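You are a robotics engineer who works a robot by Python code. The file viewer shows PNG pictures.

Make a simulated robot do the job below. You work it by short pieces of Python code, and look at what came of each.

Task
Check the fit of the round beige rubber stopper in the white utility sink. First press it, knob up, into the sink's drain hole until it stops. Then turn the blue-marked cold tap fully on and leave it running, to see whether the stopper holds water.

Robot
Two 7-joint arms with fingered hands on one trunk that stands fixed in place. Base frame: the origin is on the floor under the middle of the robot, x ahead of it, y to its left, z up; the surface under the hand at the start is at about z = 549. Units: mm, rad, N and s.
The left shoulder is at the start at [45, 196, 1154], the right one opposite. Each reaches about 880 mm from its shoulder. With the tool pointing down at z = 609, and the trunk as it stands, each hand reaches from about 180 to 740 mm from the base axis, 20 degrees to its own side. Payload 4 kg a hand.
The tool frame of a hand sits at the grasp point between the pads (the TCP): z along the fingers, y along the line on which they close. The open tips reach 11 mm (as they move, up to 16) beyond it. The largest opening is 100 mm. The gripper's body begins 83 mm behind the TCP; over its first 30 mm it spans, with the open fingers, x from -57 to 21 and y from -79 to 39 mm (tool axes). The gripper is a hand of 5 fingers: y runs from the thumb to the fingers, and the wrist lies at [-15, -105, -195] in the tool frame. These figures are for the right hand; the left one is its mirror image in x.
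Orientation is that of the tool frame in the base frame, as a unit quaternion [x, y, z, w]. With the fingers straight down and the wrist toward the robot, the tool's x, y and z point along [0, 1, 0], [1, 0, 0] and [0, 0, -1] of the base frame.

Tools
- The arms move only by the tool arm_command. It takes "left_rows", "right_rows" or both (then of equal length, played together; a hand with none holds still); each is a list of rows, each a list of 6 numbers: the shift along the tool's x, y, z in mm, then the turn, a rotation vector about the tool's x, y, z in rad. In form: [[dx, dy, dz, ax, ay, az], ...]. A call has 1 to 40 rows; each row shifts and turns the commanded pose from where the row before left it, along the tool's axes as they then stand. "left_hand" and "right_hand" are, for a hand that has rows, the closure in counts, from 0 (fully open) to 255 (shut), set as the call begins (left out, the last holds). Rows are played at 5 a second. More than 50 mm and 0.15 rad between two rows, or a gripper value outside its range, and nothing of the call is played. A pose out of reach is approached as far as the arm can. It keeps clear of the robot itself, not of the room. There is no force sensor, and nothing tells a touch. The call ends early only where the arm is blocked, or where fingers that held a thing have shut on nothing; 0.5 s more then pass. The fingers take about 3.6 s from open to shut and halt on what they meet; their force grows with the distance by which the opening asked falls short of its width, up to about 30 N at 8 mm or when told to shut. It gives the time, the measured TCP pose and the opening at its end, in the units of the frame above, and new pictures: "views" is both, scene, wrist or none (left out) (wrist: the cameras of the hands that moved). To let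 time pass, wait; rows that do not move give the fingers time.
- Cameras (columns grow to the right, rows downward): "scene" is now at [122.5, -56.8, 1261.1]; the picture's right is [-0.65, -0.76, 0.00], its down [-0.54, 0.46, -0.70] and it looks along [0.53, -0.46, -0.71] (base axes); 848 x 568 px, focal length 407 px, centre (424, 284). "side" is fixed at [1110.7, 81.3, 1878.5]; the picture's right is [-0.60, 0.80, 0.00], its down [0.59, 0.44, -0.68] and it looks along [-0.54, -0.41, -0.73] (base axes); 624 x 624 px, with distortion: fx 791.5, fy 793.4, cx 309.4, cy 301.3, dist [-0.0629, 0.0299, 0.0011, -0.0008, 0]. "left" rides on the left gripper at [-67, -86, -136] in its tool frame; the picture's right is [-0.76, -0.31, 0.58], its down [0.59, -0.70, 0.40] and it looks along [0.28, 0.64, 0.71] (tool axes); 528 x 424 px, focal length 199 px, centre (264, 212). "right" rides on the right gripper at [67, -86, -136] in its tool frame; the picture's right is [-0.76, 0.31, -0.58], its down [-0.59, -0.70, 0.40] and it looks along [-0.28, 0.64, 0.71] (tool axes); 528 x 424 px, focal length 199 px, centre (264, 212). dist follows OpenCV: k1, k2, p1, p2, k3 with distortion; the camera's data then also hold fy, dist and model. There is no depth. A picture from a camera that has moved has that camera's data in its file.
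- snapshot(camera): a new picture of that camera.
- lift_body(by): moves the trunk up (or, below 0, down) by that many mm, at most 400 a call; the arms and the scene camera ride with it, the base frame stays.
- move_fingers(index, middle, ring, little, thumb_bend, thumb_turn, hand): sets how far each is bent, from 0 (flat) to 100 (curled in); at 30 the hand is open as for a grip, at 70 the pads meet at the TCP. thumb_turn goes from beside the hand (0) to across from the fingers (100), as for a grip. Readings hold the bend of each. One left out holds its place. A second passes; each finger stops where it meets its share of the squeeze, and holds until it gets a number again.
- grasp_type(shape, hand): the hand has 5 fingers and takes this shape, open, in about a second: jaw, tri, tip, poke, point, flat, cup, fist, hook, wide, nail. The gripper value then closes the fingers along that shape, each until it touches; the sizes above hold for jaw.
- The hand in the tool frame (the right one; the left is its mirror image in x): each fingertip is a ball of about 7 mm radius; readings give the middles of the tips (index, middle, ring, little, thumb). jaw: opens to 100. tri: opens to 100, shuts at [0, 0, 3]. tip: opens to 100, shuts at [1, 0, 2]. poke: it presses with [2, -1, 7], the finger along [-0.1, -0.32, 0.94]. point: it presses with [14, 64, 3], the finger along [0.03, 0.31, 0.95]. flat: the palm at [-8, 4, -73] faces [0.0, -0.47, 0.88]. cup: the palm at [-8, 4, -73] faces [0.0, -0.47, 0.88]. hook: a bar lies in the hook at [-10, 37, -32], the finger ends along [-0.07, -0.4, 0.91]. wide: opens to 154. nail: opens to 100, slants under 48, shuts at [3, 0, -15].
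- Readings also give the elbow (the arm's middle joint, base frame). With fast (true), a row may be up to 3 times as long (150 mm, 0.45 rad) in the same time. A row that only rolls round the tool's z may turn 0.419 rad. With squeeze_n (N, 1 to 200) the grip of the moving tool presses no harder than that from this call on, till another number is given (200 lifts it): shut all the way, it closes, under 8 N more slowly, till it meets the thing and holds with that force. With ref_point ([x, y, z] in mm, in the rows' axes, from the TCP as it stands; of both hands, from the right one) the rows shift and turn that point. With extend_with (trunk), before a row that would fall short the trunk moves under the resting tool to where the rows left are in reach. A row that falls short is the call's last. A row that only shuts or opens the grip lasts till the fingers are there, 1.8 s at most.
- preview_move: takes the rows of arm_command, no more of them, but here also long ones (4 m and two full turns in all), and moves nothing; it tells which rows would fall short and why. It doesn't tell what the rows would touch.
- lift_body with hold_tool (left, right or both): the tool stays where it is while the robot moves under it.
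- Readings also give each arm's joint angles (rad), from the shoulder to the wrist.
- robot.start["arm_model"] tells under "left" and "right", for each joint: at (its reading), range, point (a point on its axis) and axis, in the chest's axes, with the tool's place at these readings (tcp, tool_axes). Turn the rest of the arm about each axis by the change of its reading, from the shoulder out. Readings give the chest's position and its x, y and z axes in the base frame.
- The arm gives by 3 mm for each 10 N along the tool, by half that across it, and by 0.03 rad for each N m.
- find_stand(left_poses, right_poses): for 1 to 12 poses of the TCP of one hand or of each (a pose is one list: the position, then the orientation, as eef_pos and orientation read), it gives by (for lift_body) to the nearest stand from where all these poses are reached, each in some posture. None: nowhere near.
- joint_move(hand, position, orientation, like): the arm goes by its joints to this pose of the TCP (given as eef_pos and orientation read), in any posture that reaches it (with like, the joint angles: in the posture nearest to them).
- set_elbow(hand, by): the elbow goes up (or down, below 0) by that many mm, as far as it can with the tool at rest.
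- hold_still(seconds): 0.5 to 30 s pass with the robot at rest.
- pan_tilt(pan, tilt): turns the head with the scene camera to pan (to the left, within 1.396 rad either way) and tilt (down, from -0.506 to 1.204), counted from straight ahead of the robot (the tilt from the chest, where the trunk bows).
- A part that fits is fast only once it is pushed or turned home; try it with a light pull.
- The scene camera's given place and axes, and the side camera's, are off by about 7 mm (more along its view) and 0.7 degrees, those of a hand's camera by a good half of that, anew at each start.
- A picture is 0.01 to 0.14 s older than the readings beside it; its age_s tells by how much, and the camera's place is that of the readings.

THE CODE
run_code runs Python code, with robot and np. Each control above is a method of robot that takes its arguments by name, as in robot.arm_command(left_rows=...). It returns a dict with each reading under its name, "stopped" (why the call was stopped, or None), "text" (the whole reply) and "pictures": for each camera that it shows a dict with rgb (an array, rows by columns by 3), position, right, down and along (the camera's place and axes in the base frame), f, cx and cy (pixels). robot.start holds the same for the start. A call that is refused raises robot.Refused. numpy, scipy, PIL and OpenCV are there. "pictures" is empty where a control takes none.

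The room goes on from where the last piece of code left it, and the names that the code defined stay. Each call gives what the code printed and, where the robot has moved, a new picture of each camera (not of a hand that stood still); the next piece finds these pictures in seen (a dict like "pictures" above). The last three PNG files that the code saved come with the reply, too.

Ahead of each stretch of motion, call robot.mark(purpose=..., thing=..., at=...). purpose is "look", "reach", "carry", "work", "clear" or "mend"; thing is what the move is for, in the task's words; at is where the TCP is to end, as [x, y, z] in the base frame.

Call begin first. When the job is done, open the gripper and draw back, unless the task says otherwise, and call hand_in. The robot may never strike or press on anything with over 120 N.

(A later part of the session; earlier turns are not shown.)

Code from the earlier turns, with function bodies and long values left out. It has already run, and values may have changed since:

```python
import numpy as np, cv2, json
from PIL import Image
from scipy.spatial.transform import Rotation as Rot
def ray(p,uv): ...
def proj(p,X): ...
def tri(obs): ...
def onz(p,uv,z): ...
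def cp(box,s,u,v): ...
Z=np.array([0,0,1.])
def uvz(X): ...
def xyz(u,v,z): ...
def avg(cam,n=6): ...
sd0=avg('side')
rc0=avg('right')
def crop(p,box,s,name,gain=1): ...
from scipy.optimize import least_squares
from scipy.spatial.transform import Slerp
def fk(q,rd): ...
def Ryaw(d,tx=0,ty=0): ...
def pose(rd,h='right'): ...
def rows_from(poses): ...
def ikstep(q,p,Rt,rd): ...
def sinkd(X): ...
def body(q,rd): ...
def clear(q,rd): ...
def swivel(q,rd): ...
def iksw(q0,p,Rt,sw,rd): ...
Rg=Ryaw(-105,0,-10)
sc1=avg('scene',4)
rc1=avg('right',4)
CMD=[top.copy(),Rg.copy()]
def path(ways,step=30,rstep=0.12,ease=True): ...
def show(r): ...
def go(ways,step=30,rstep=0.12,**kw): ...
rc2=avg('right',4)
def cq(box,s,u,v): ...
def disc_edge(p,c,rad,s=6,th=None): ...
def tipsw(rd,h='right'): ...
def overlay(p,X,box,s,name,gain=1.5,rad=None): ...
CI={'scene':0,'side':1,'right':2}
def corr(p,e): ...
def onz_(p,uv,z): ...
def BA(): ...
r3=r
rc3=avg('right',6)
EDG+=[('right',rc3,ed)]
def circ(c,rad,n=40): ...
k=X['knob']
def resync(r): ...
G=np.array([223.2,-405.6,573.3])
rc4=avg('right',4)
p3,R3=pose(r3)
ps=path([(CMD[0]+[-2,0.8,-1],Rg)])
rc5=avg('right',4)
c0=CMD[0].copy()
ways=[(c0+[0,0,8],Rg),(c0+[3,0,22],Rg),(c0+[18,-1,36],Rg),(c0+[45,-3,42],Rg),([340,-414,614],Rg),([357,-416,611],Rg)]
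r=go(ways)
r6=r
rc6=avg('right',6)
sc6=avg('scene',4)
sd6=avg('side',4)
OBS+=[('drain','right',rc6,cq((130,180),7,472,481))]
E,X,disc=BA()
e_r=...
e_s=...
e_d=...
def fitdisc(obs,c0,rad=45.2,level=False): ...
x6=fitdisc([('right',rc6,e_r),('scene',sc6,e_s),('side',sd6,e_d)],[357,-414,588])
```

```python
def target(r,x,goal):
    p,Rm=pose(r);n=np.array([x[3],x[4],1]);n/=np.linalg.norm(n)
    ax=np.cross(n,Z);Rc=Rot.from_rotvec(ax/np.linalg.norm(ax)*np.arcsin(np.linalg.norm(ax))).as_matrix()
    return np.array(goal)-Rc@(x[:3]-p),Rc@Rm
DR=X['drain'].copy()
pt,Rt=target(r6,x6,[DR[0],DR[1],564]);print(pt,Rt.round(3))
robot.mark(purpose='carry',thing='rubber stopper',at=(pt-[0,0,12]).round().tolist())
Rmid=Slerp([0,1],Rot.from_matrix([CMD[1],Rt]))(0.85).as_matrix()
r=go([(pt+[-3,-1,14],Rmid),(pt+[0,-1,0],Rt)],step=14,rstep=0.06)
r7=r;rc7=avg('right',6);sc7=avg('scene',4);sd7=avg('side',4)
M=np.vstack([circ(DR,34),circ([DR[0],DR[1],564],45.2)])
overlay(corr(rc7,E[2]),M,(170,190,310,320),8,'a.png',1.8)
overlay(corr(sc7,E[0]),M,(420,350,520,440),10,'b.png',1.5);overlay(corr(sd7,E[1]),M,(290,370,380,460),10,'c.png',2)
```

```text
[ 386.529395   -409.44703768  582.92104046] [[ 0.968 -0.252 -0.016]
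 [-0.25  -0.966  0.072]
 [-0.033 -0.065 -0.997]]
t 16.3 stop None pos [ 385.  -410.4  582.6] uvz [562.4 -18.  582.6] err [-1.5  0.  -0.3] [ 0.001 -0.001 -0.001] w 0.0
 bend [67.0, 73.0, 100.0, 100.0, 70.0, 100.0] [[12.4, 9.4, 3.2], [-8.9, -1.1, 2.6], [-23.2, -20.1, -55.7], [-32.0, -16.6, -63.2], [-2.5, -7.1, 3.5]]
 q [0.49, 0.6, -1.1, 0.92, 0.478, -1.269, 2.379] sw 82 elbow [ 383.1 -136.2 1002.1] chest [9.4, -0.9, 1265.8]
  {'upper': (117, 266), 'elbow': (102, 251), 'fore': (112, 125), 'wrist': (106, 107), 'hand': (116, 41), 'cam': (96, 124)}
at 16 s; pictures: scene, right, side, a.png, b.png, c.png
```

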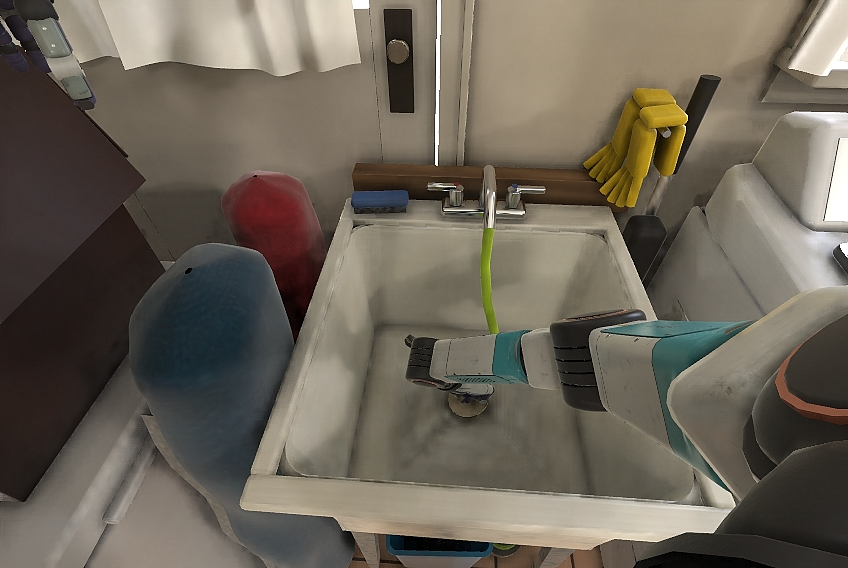

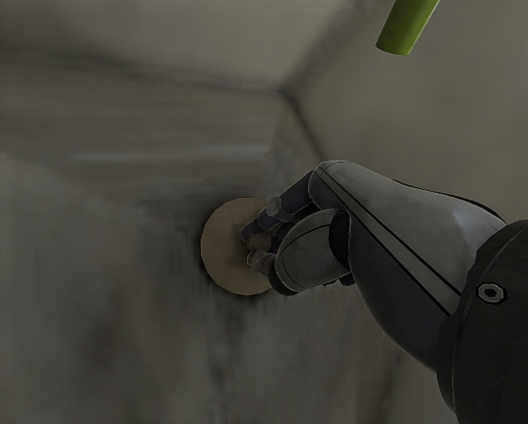

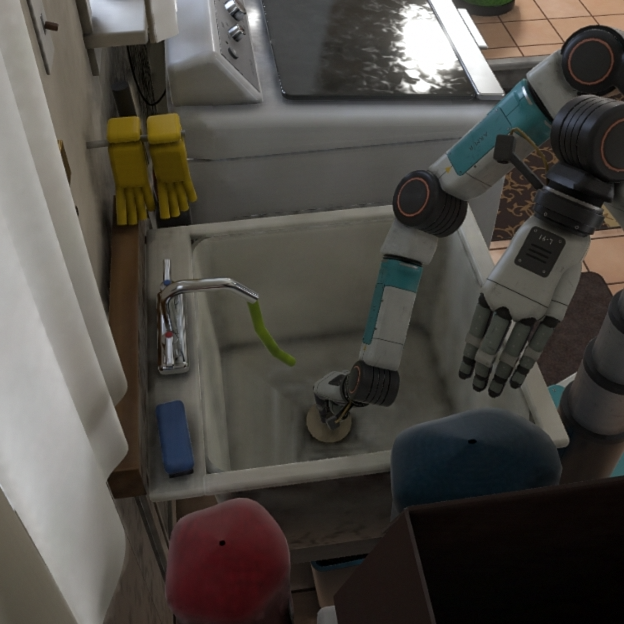

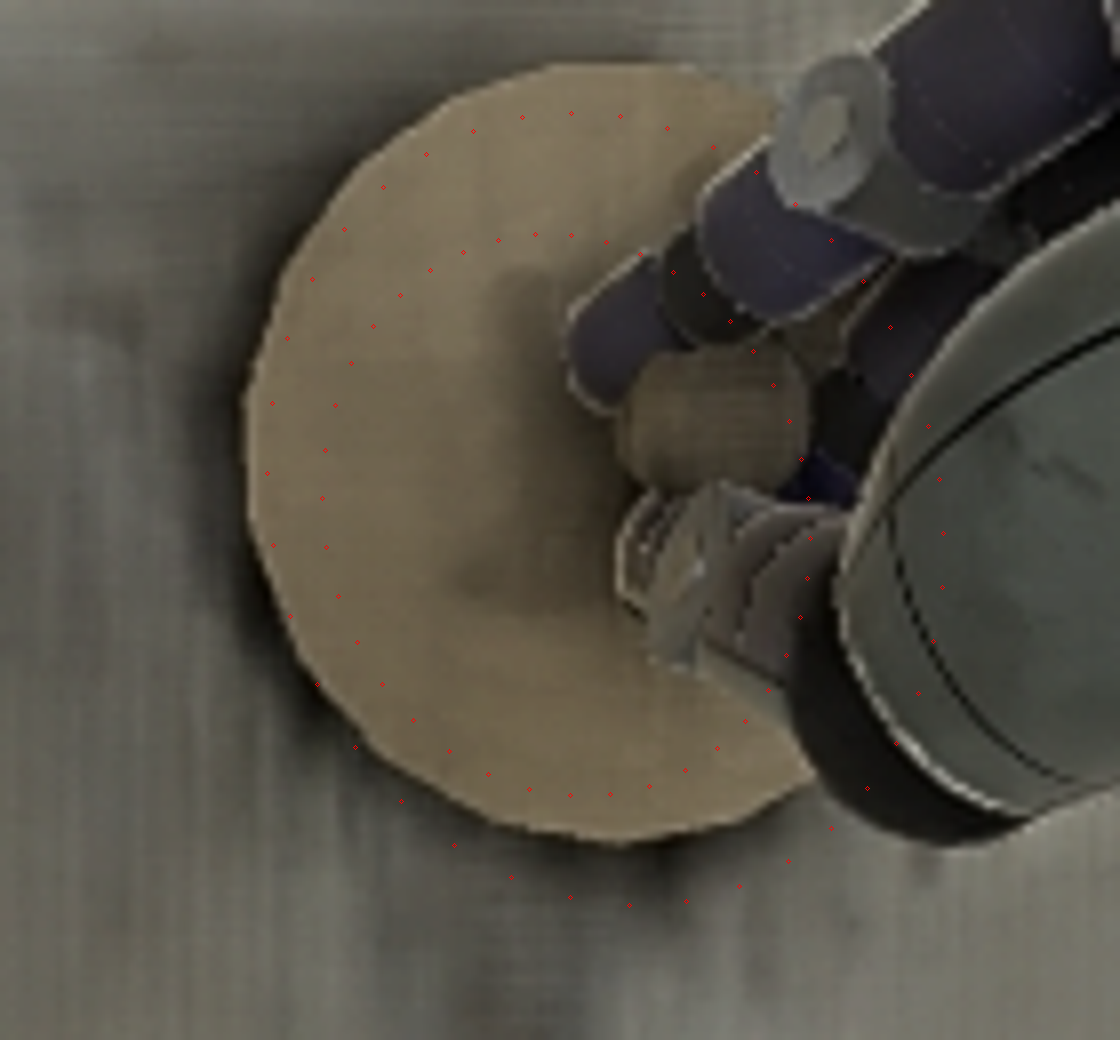

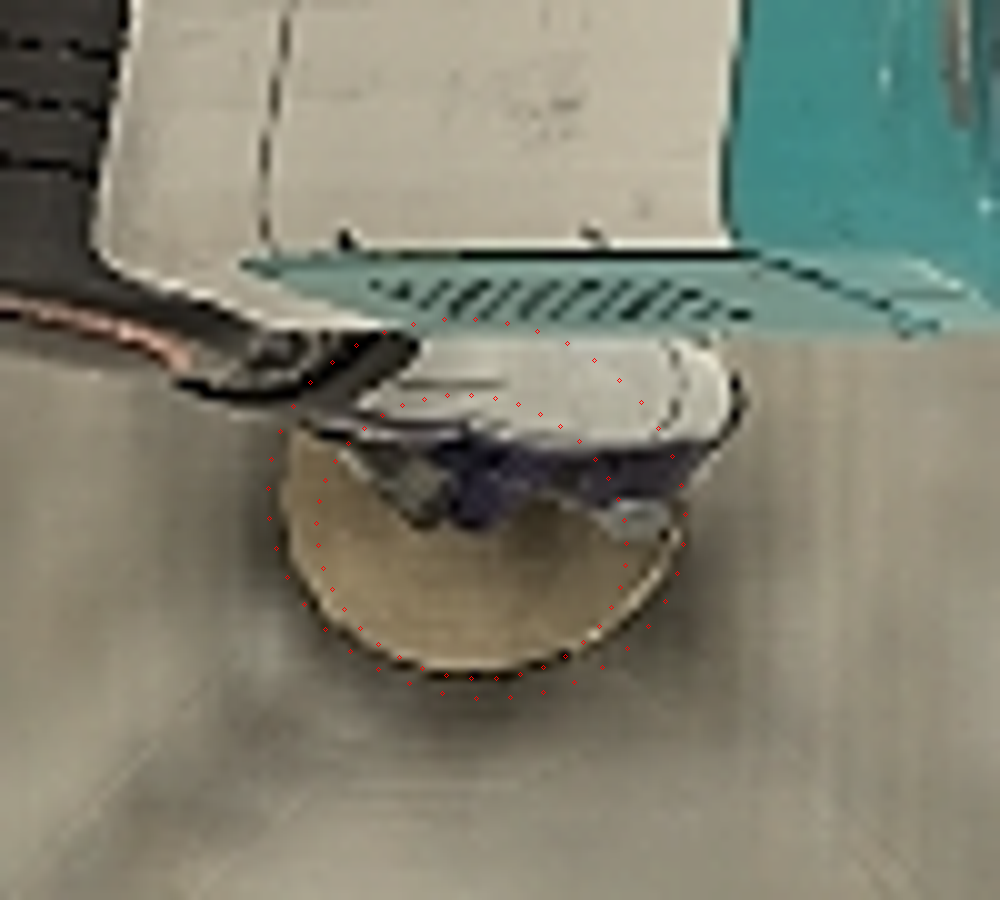

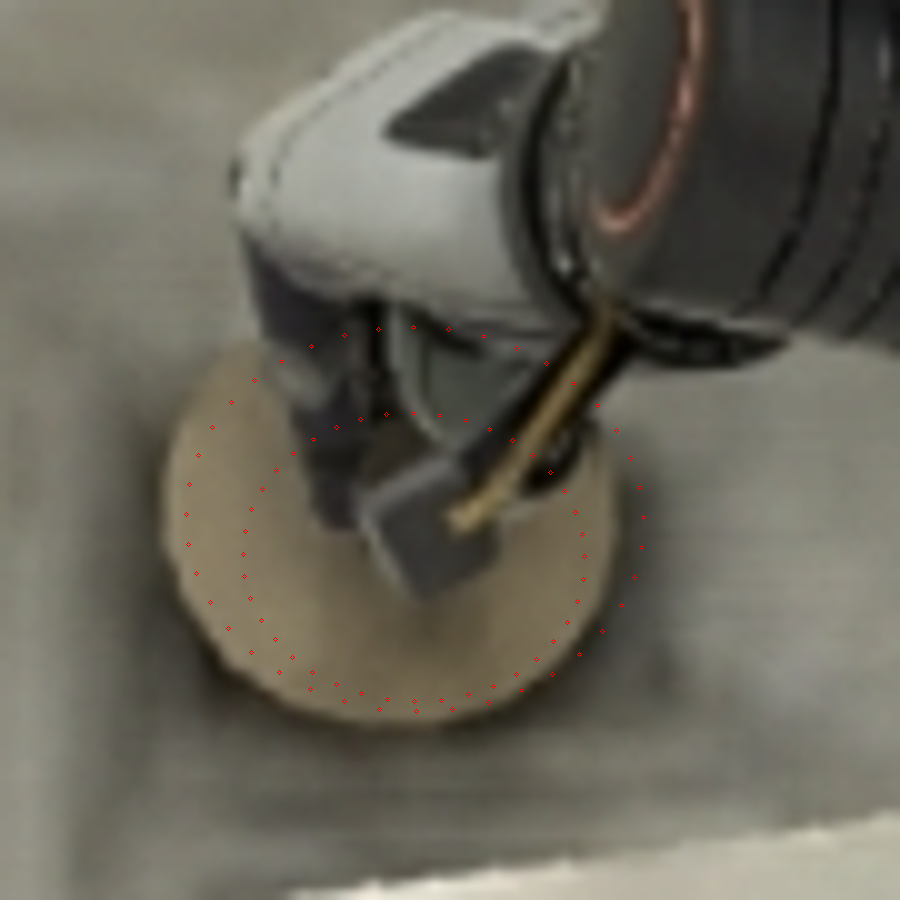

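```python
e_r=[cq((170,190),8,*u) for u in [(770,93),(690,66),(570,63),(450,98),(350,168),(280,270),(246,390),(250,520),(295,655),(380,762),(495,823),(620,845),(735,822),(810,780)]]
e_s=[cq((420,350),10,*u) for u in [(290,440),(280,500),(290,560),(325,618),(390,662),(470,678),(550,662),(620,622),(665,575),(685,520)]]
e_d=[cq((290,370),10,*u) for u in [(245,345),(190,405),(163,490),(175,580),(220,662),(300,712),(400,728),(490,708),(570,650),(610,570),(617,490),(600,425)]]
x7=fitdisc([('right',rc7,e_r),('scene',sc7,e_s),('side',sd7,e_d)],[382,-414,564])
fitdisc([('right',rc7,e_r)],[382,-414,564]);fitdisc([('scene',sc7,e_s),('side',sd7,e_d)],[382,-414,564])
print(tipsw(r7).round(1),DR)
print(onz(corr(rc7,E[2]),cq((170,190),8,722,420),589))
```

```text
centre [ 384.3 -419.5  564.6] tilt deg [ 9.7 12.3] rms 0.28
centre [ 383.9 -419.7  563.9] tilt deg [10.2 13.9] rms 0.22
centre [ 384.2 -419.1  564.4] tilt deg [10.  9.] rms 0.18
[[ 394.6 -422.4  578.4]
 [ 376.6 -406.9  580.4]
 [ 368.5 -389.2  640.2]
 [ 359.2 -390.9  647.8]
 [ 384.3 -402.7  579.7]] [ 382.13182364 -414.71614156  550.03721279]
[ 389.1 -413.4  589. ]
at 16 s; pictures: none, as the robot has not moved
```

```python
xx=x7.copy();xx[3:]*=0.9
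pt,Rt=target(r7,xx,[DR[0],DR[1],553.5]);err=pose(r7)[0]-CMD[0];pt=pt-err;print(pt,Rt.round(3))
q=ikstep(r7['right_joint angles'],pt,Rt,r7);print(q.round(2),clear(q,r7))
Rmid=Slerp([0,1],Rot.from_matrix([CMD[1],Rt]))(0.85).as_matrix()
if min(min(v) for v in clear(q,r7).values())>15:
    r=go([(CMD[0]*0.15+pt*0.85+[0,0,4],Rmid),(pt,Rt)],step=14,rstep=0.08)
r8=r;rc8=avg('right',6);sc8=avg('scene',4);sd8=avg('side',4)
def three(rc,sc,sd,z):
    M=np.vstack([circ([DR[0],DR[1],z],45.2)])
    overlay(corr(rc,E[2]),M,(170,190,310,320),8,'a.png',1.8)
    overlay(corr(sc,E[0]),M,(420,350,520,440),10,'b.png',1.5);overlay(corr(sd,E[1]),M,(290,370,380,460),10,'c.png',2)
three(rc8,sc8,sd8,553)
```

```text
[ 381.5904715  -409.22400293  573.15252587] [[ 0.965 -0.226  0.132]
 [-0.254 -0.931  0.261]
 [ 0.064 -0.286 -0.956]]
[ 0.39  0.71 -1.03  1.02  0.56 -1.03  2.37] {'upper': (123, 284), 'elbow': (108, 269), 'fore': (110, 94), 'wrist': (148, 74), 'hand': (153, 39), 'cam': (137, 86)}
t 17.6 stop None pos [ 383.1 -410.   575.3] uvz [560.8 -19.  575.3] err [ 1.5 -0.8  2.1] [-0.001 -0.008 -0.001] w 0.0
 bend [65.0, 74.0, 100.0, 100.0, 70.0, 100.0] [[10.4, 12.0, 2.9], [-9.2, -3.7, 0.1], [-23.2, -20.1, -55.7], [-32.0, -16.6, -63.2], [-0.6, -6.6, 3.6]]
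 q [0.38, 0.716, -1.016, 1.042, 0.552, -1.028, 2.381] sw 87 elbow [ 380.8 -187.4 1013.1] chest [9.0, -0.8, 1265.8]
  {'upper': (121, 287), 'elbow': (106, 272), 'fore': (107, 94), 'wrist': (147, 74), 'hand': (151, 38), 'cam': (140, 84)}
at 18 s; pictures: scene, right, side, a.png, b.png, c.png
```

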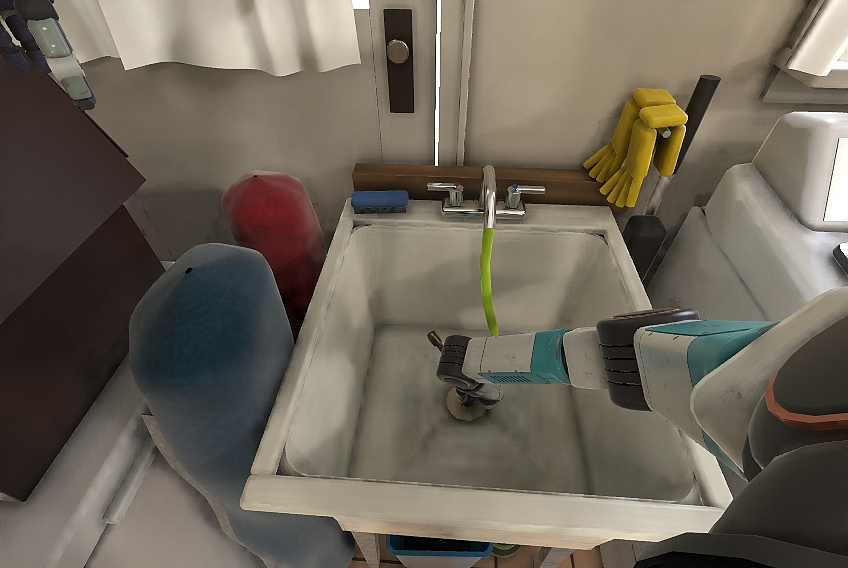

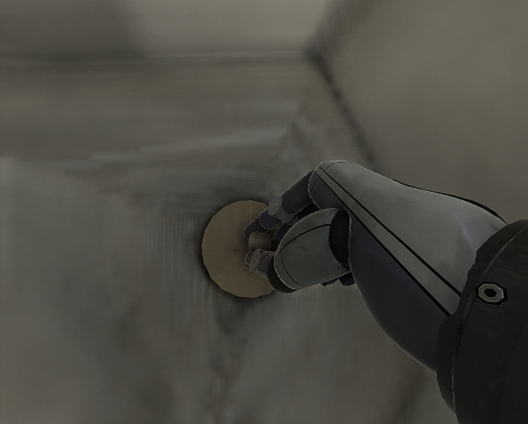

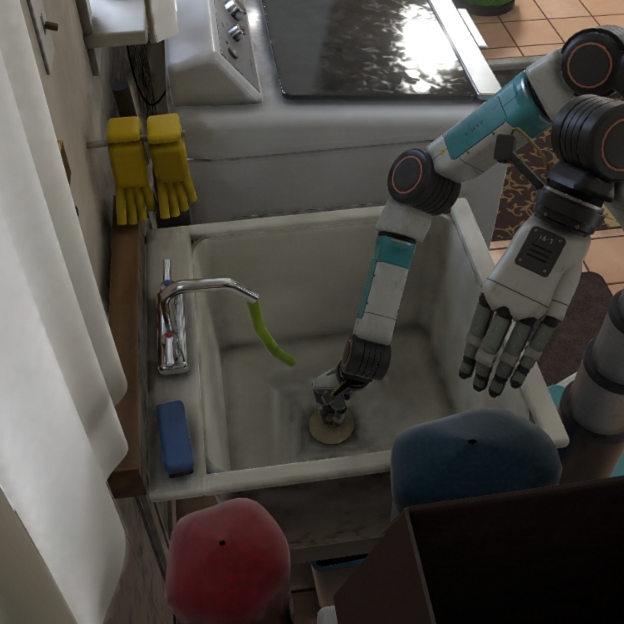

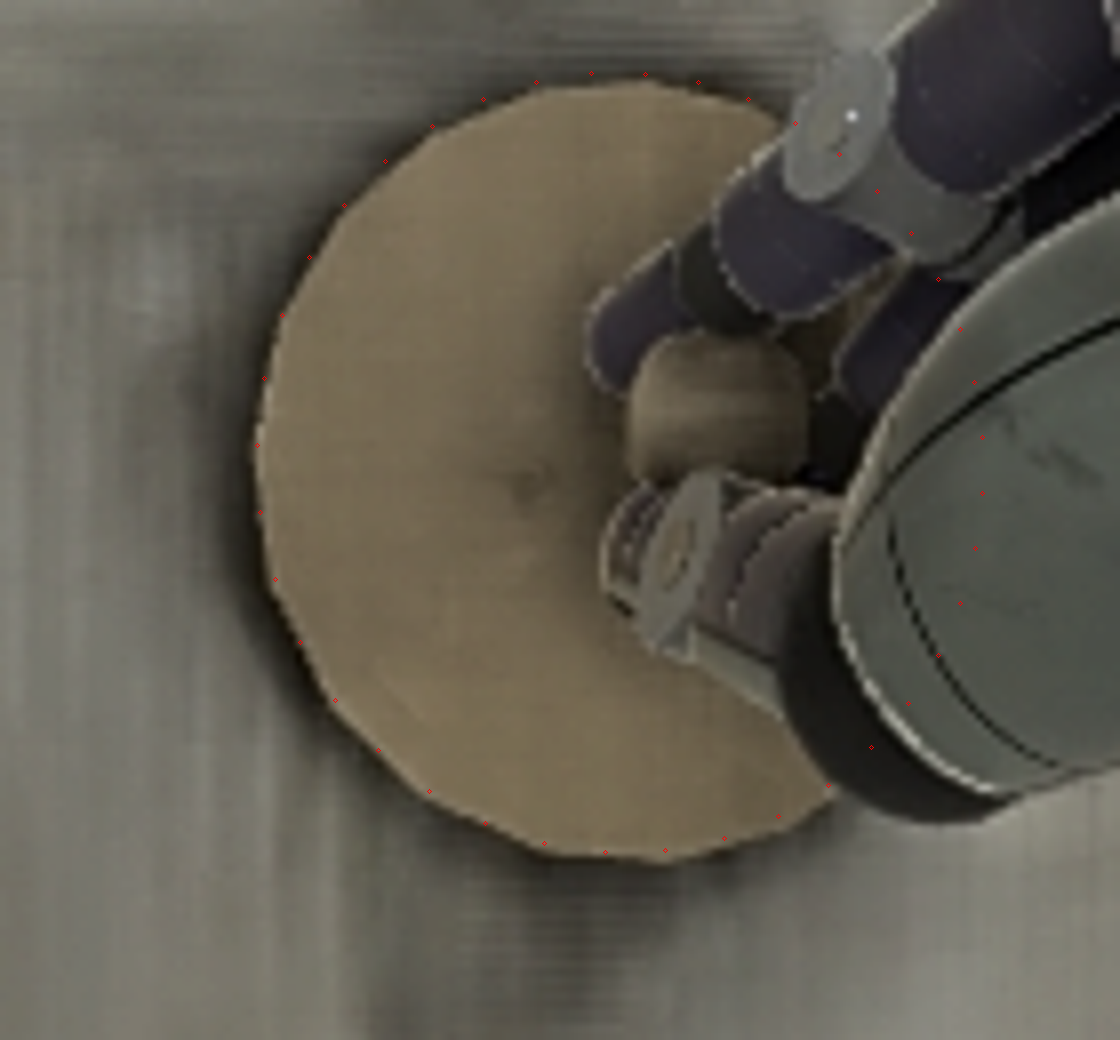

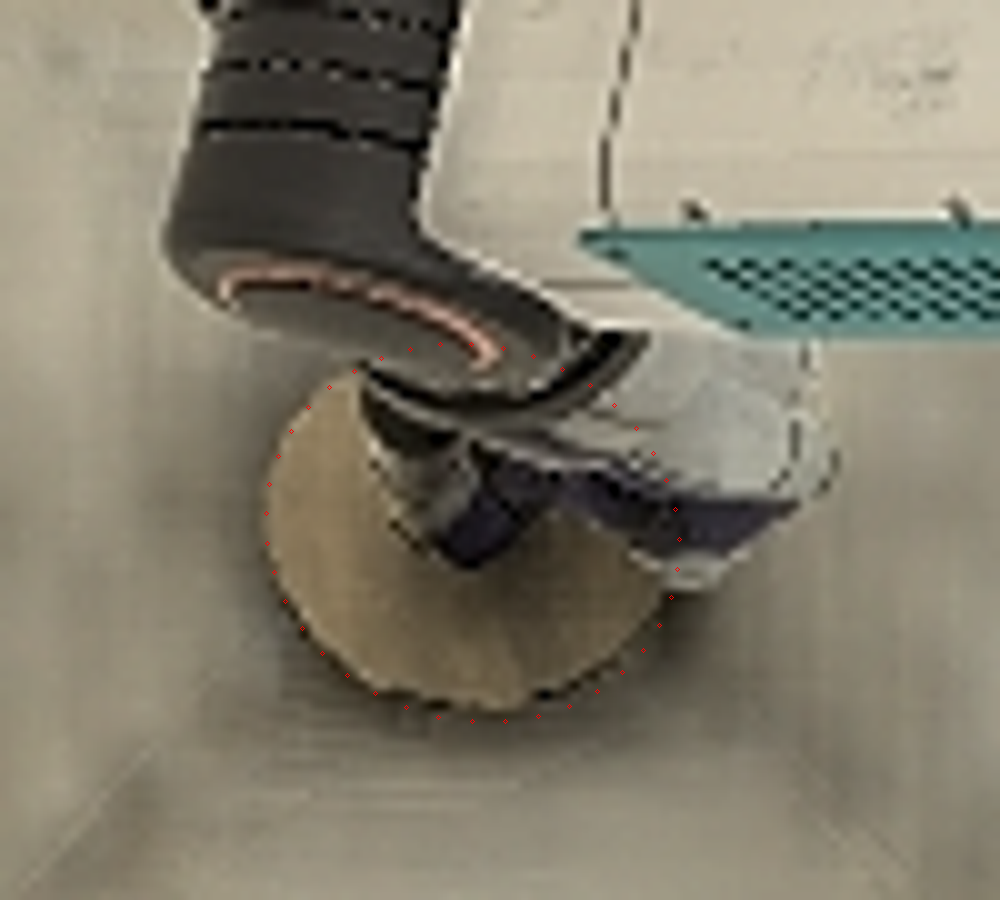

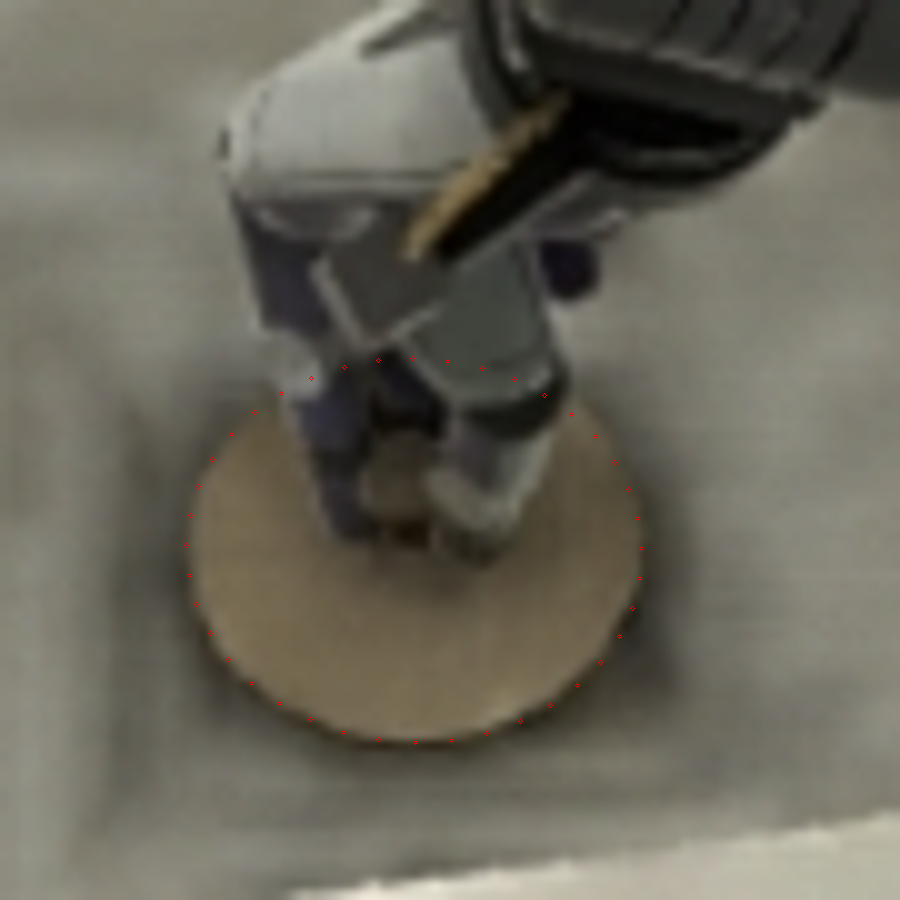

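```python
e_r=[cq((170,190),8,*u) for u in [(785,122),(740,100),(645,81),(540,88),(430,135),(340,212),(278,322),(254,450),(271,582),(330,703),(428,796),(545,854),(670,861),(780,830),(830,798)]]
e_s=[cq((420,350),10,*u) for u in [(350,370),(295,420),(266,490),(272,565),(305,630),(375,685),(450,708),(510,712),(570,692),(630,655),(665,605)]]
e_d=[cq((290,370),10,*u) for u in [(275,400),(220,450),(190,530),(197,610),(250,685),(330,732),(410,743),(500,728),(580,678),(630,605),(642,530),(618,460),(575,405)]]
x8=fitdisc([('right',rc8,e_r),('scene',sc8,e_s),('side',sd8,e_d)],[382,-414,554])
robot.mark(purpose='work',thing='rubber stopper',at=[383,-410,568])
r=go([(CMD[0]+[-0.5,-0.5,-9],CMD[1])],step=2.3)
r9=r;rc9=avg('right',6);sc9=avg('scene',4);sd9=avg('side',4)
three(rc9,sc9,sd9,551)
```

```text
centre [ 382.4 -414.2  554.7] tilt deg [ 3.  -2.3] rms 0.18
t 18.6 stop None pos [ 383.2 -410.3  572.7] uvz [561.1 -19.2 572.7] err [ 2.1 -0.6  8.5] [-0.007 -0.017 -0.002] w 0.0
 bend [66.0, 75.0, 100.0, 100.0, 70.0, 100.0] [[12.7, 10.5, 2.7], [-10.3, -5.3, 0.7], [-23.2, -20.1, -55.7], [-32.0, -16.6, -63.2], [-1.2, -7.1, 3.8]]
 q [0.382, 0.705, -1.012, 1.021, 0.545, -1.014, 2.377] sw 86 elbow [ 383.8 -184.  1008.4] chest [8.3, 1.1, 1264.5]
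  {'upper': (120, 287), 'elbow': (105, 272), 'fore': (108, 94), 'wrist': (146, 74), 'hand': (153, 39), 'cam': (138, 85)}
at 19 s; pictures: scene, side, a.png, b.png, c.png
```

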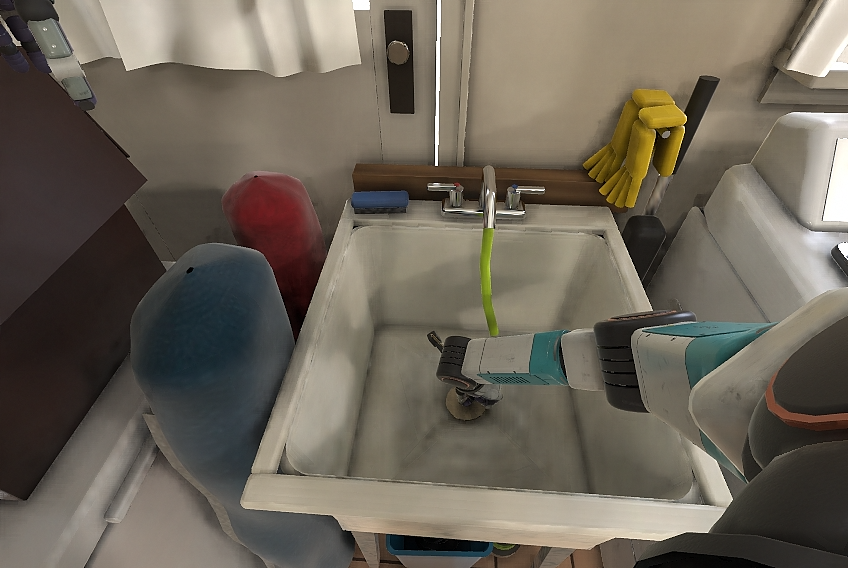

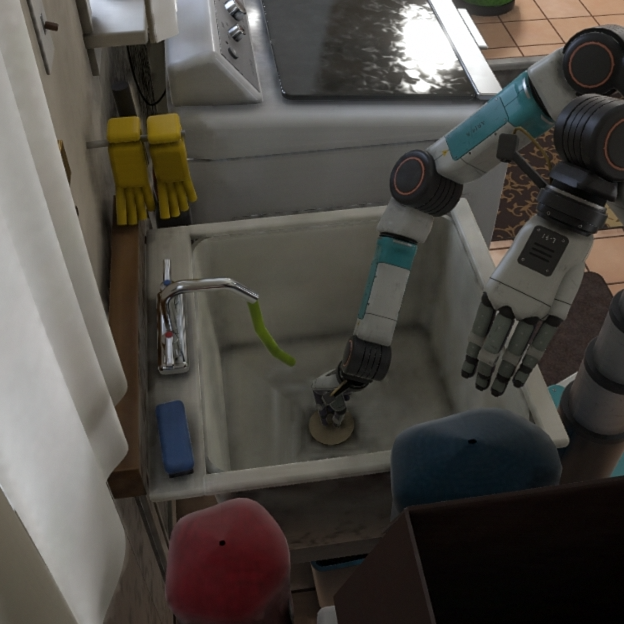

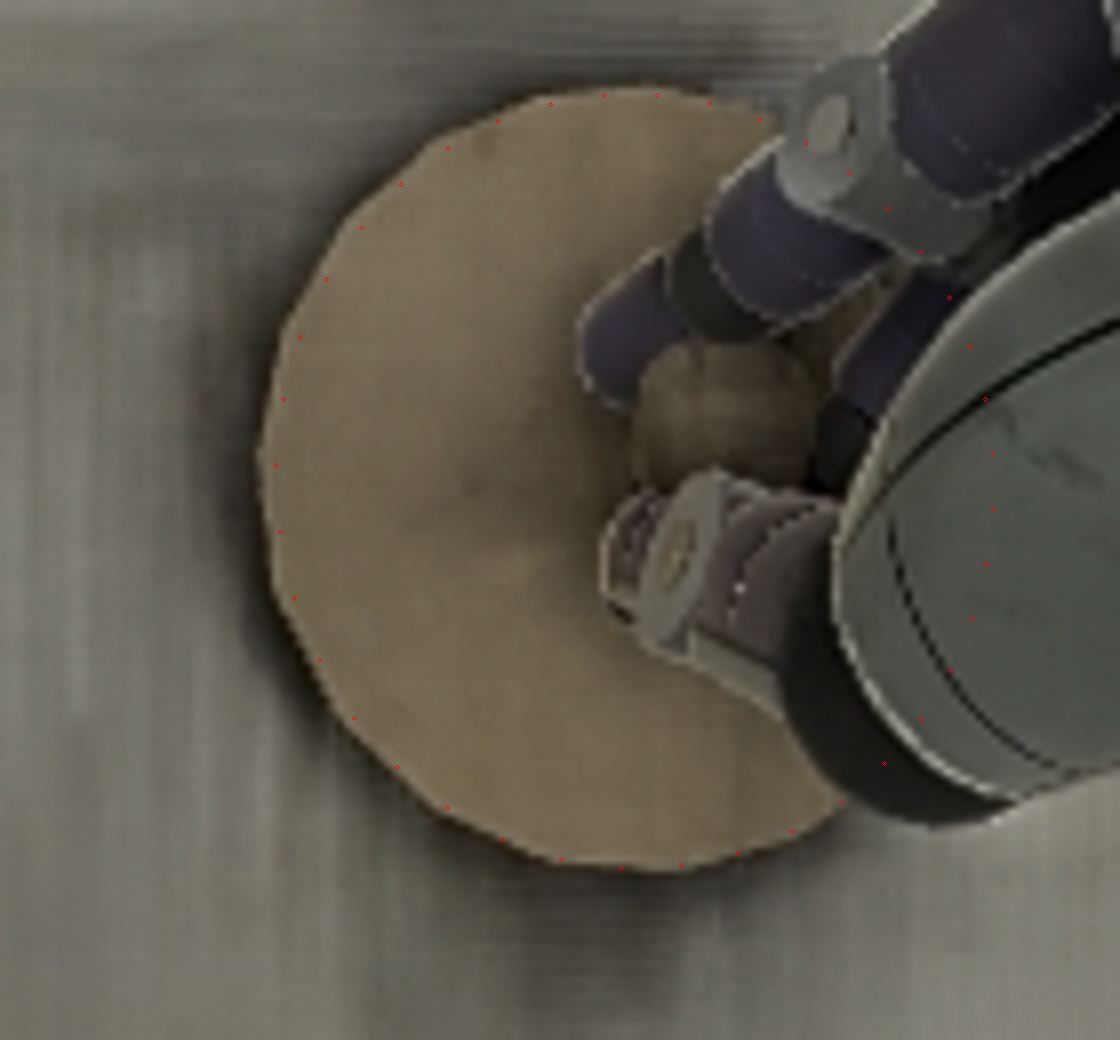

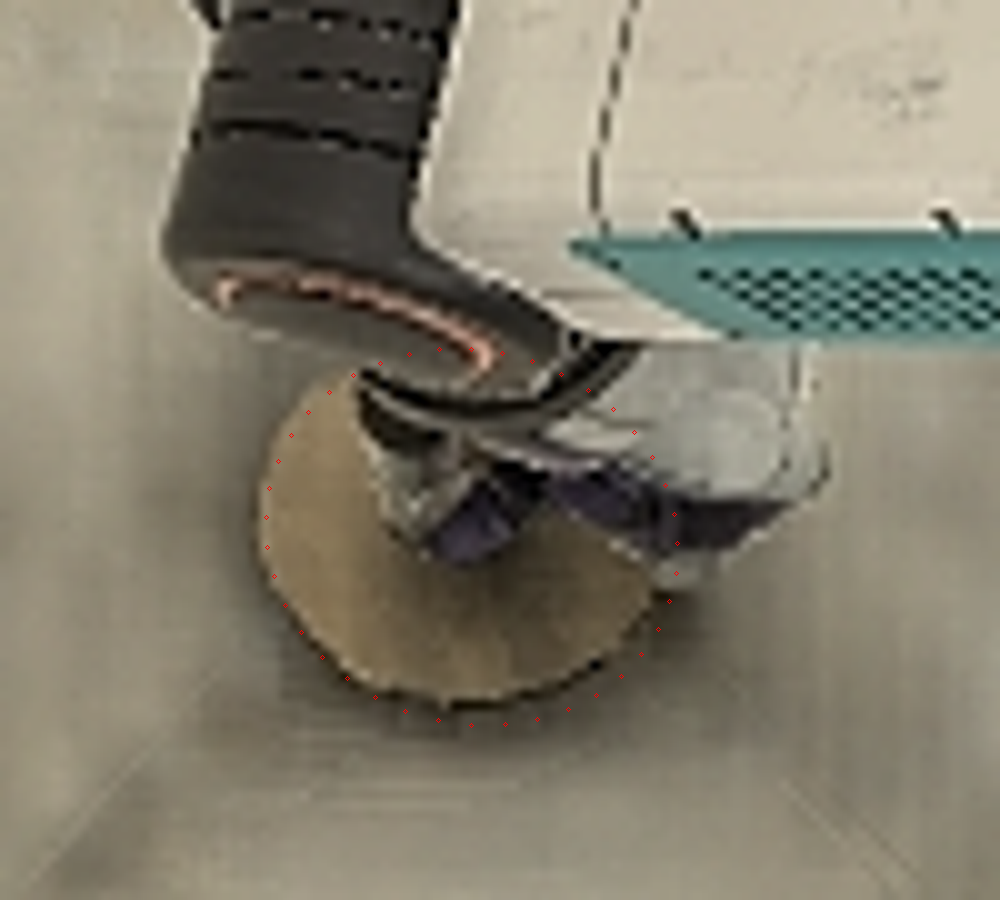

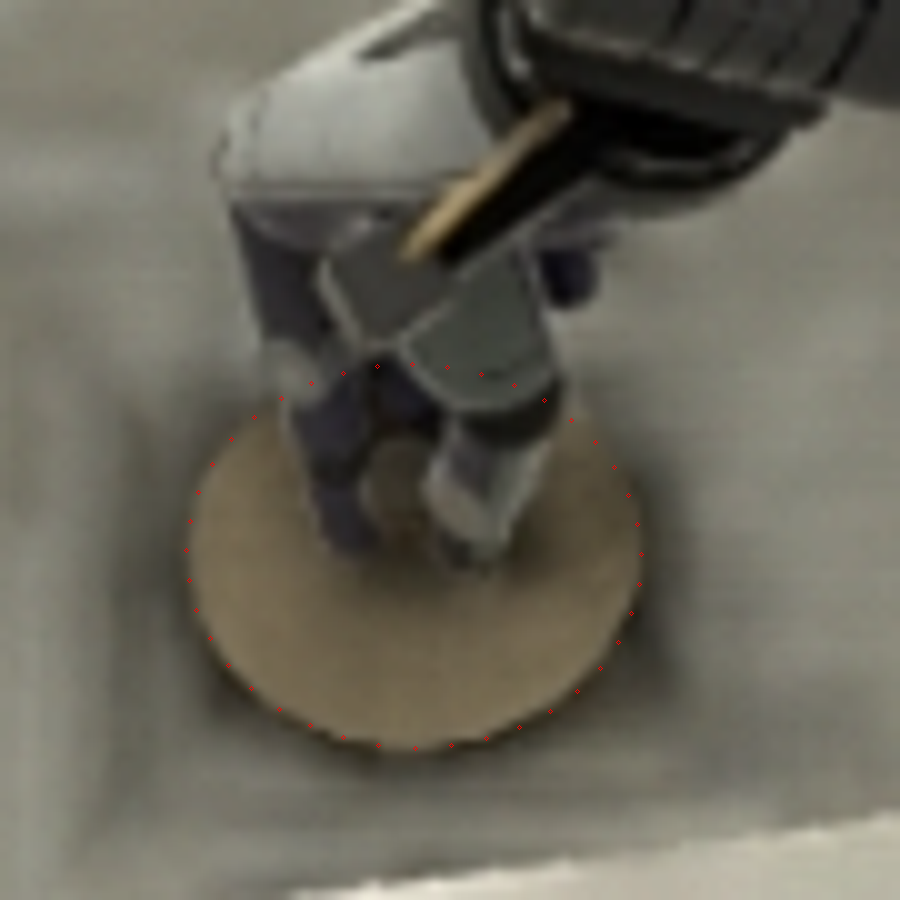

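```python
e_r=[cq((170,190),8,*u) for u in [(775,118),(745,103),(650,86),(545,95),(440,138),(350,215),(285,325),(258,455),(275,590),(335,712),(430,806),(550,862),(675,871),(790,838),(838,808)]]
e_s=[cq((420,350),10,*u) for u in [(345,370),(290,420),(260,490),(263,560),(298,625),(365,683),(445,705),(510,702),(565,685),(620,650),(658,600)]]
e_d=[cq((290,370),10,*u) for u in [(275,403),(218,455),(188,535),(195,615),(248,690),(330,739),(410,751),(500,735),(580,684),(628,610),(641,535),(618,465),(575,410)]]
x9=fitdisc([('right',rc9,e_r),('scene',sc9,e_s),('side',sd9,e_d)],[382,-414,554])
fitdisc([('right',rc9,e_r)],[382,-414,554]);fitdisc([('scene',sc9,e_s),('side',sd9,e_d)],[382,-414,554]);fitdisc([('right',rc9,e_r),('scene',sc9,e_s),('side',sd9,e_d)],[382,-414,554],level=True)
print(r9['text'])
# check of the scene camera on fixed marks
for p in (sc1,sc8,sc9):
    q=corr(p,E[0]);a=p['rgb'].astype(float);uv=proj(q,X['red']);x0,y0=int(uv[0])-6,int(uv[1])-6
    w=np.clip(a[y0:y0+13,x0:x0+13,0]-a[y0:y0+13,x0:x0+13,1]-35,0,None);yy,xx_=np.mgrid[:13,:13]
    print(uv.round(1),round((w*xx_).sum()/w.sum()+x0+.5,1),round((w*yy).sum()/w.sum()+y0+.5,1),p['position'],p['along'])
```

```text
centre [ 384.2 -414.4  554.7] tilt deg [ 3.4 -0.2] rms 0.24
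centre [ 384.2 -414.5  554.3] tilt deg [ 3.6 -0. ] rms 0.1
centre [ 384.  -413.6  555.4] tilt deg [ 3.9 -1.4] rms 0.14
centre [ 384.3 -414.1  554.9] tilt deg [ 0. -0.] rms 0.39
clock: 18.6
left_eef_pos: [582.1, -74.5, 1253.5]
left_orientation: [0.707, 0.707, 0.0, 0.001]
left_grip_width: 99.9
left_shape: jaw
left_bend: [30.0, 30.0, 30.0, 30.0, 30.0, 98.0]
left_fingertips: [[-5.9, 55.3, 0.8], [10.3, 57.2, 4.5], [28.0, 58.0, 0.1], [43.5, 54.5, -21.1], [-0.1, -57.8, 2.9]]
left_joint angles: [1.426, -0.103, -0.684, 1.379, 0.422, -2.009, 0.78]
left_elbow: [366.5, 144.1, 1229.8]
right_eef_pos: [383.2, -410.3, 572.7]
right_orientation: [0.981, -0.122, 0.059, -0.137]
right_grip_width: 0.0
right_shape: tri
right_bend: [66.0, 75.0, 100.0, 100.0, 70.0, 100.0]
right_fingertips: [[12.7, 10.5, 2.7], [-10.3, -5.3, 0.7], [-23.2, -20.1, -55.7], [-32.0, -16.6, -63.2], [-1.2, -7.1, 3.8]]
right_joint angles: [0.382, 0.705, -1.012, 1.021, 0.545, -1.014, 2.377]
right_elbow: [141.3, -401.5, 1008.4]
right joints allow a turn about the tool's z of: [0.698, -1.396]
trunk travel left (down, up): [-463.0, 284.0]
chest position: [8.3, 1.1, 1264.5]
chest axes: [[0.9995, 0.0, -0.0307], [0.0, 1.0, -0.0015], [0.0307, 0.0015, 0.9995]]
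head pan, tilt: [-0.71, 0.792]
[456.9 183.7] 456.5 184.1 [ 103.7  -56.8 1372.4] [ 0.532  -0.4575 -0.7125]
[456.8 183.7] 456.6 184.2 [ 103.4  -56.6 1372.3] [ 0.5321 -0.4576 -0.7124]
[456.9 184.1] 457.3 184.5 [ 101.7  -54.7 1372.7] [ 0.5331 -0.4587 -0.7109]
at 19 s; pictures: none, as the robot has not moved
```

```python
print('initial');fitdisc(EDG,[222,-405,551])
e4=[cq((180,190),8,*u) for u in [(590,200),(510,158),(420,147),(320,172),(235,252),(172,365),(146,490),(158,635),(215,770),(310,885),(430,944),(520,948),(770,440),(778,510)]]
fitdisc([('right',rc4,e4)],[222,-405,551]);fitdisc([EDG[-1]],[222,-405,551])
def fitc(obs,c0,rad):
    def f(x):
        n=np.array([x[3],x[4],1]);n/=np.linalg.norm(n);res=[]
        for c,p,pts in obs:
            q=corr(p,E[CI[c]])
            for uv in pts:
                o,d=ray(q,uv);W=o+d*((x[:3]-o)@n)/(d@n)
                res.append((np.linalg.norm(W-x[:3])-x[5])*q['f']/np.linalg.norm(W-o))
        return np.array(res)
    r=least_squares(f,np.r_[c0,0,0,rad]);print('centre',r.x[:3].round(1),'tilt',np.degrees(np.arctan(r.x[3:5])).round(1),'rad',r.x[5].round(1),'rms',np.sqrt(np.mean(r.fun**2)).round(2));return r.x
L=lambda b,s,l:[cq(b,s,*u) for u in l]
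outer=[('right',rc6,L((130,180),7,[(560,280),(500,255),(430,248),(350,268),(275,322),(230,400),(216,480),(230,585),(280,670),(360,725),(450,741),(520,730),(570,707)])),
('right',rc1,L((0,205),6,[(10,202),(100,143),(200,116),(280,113),(370,140),(430,195),(444,245),(420,315),(340,382),(240,418),(160,423),(70,402),(10,363)])),
('right',rc3,L((0,100),8,[(20,105),(160,137),(330,208),(480,305),(580,410),(632,560),(610,670),(520,775),(390,848),(220,895),(40,912)])),
('side',sd0,L((300,340),8,[(112,688),(135,625),(200,583),(270,578),(340,605),(384,685),(355,760),(255,803),(160,775)])),
('scene',sc1,L((440,380),8,[(95,180),(125,108),(210,70),(290,100),(338,185),(310,265),(225,300),(135,265)]))]
inner=[('right',rc6,L((130,180),7,[(530,349),(450,329),(390,349),(340,403),(322,470),(330,532),(365,595),(420,631),(490,636),(528,620)])),
('right',rc1,L((0,205),6,[(76,275),(100,222),(170,179),(240,165),(300,172),(350,205),(368,255),(350,298),(280,347),(225,360),(160,357),(100,328)])),
('right',rc3,L((0,100),8,[(30,240),(100,256),(230,302),(330,362),(400,440),(440,530),(420,615),(360,672),(290,700),(150,738),(20,748)])),
('side',sd0,L((300,340),8,[(162,688),(195,625),(270,612),(333,680),(305,738),(220,752)])),
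('scene',sc1,L((440,380),8,[(142,158),(212,110),(280,150),(285,220),(218,253),(155,218)]))]
print('outer');fitc(outer,DR,34);print('inner');fitc(inner,DR,21)
print('now');fitc([('right',rc9,e_r),('scene',sc9,e_s),('side',sd9,e_d)],[382,-414,554],45)
```

```text
initial
centre [ 222.4 -405.7  551.1] tilt deg [0.1 0.4] rms 0.38
centre [ 222.2 -404.7  550.2] tilt deg [ 1.7 -0.2] rms 0.37
centre [ 222.4 -405.9  551.5] tilt deg [0. 0.] rms 0.31
outer
centre [ 381.9 -414.8  550.1] tilt [0.2 0.5] rad 33.9 rms 0.43
inner
centre [ 381.8 -415.2  550.7] tilt [0.9 0.1] rad 21.3 rms 0.36
now
centre [ 384.3 -414.2  554.9] tilt [3.4 0.2] rad 45.1 rms 0.24
at 19 s; pictures: none, as the robot has not moved
```

```python
def ortho(c,p,z,x0,x1,y0,y1,res=1.):
    xs=np.arange(x0,x1,res);ys=np.arange(y1,y0,-res);XX,YY=np.meshgrid(xs,ys)
    uv=proj(corr(p,E[CI[c]]),np.c_[XX.ravel(),YY.ravel(),np.full(XX.size,z)]).reshape(*XX.shape,2).astype(np.float32)-0.5
    return cv2.remap(p['rgb'].astype(np.float32),uv[...,0],uv[...,1],cv2.INTER_CUBIC)
ims=[]
for c,p in [('scene',sc1),('side',sd0),('right',rc0),('right',rc2),('right',rc3),('right',rc6)]:
    o=ortho(c,p,549,160,520,-560,-280,0.8);m=np.median(o);ims.append(np.clip((o/m-1)*260+128,0,255))
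Image.fromarray(np.vstack([np.hstack(ims[:3]),np.hstack(ims[3:])]).astype(np.uint8)).save('a.png')
crop(rc5,(0,60,130,220),7,'b.png',2.2)
crop(rc6,(145,200,235,300),11,'c.png',2.0)
```

```text
at 19 s; pictures: a.png, b.png, c.png
```

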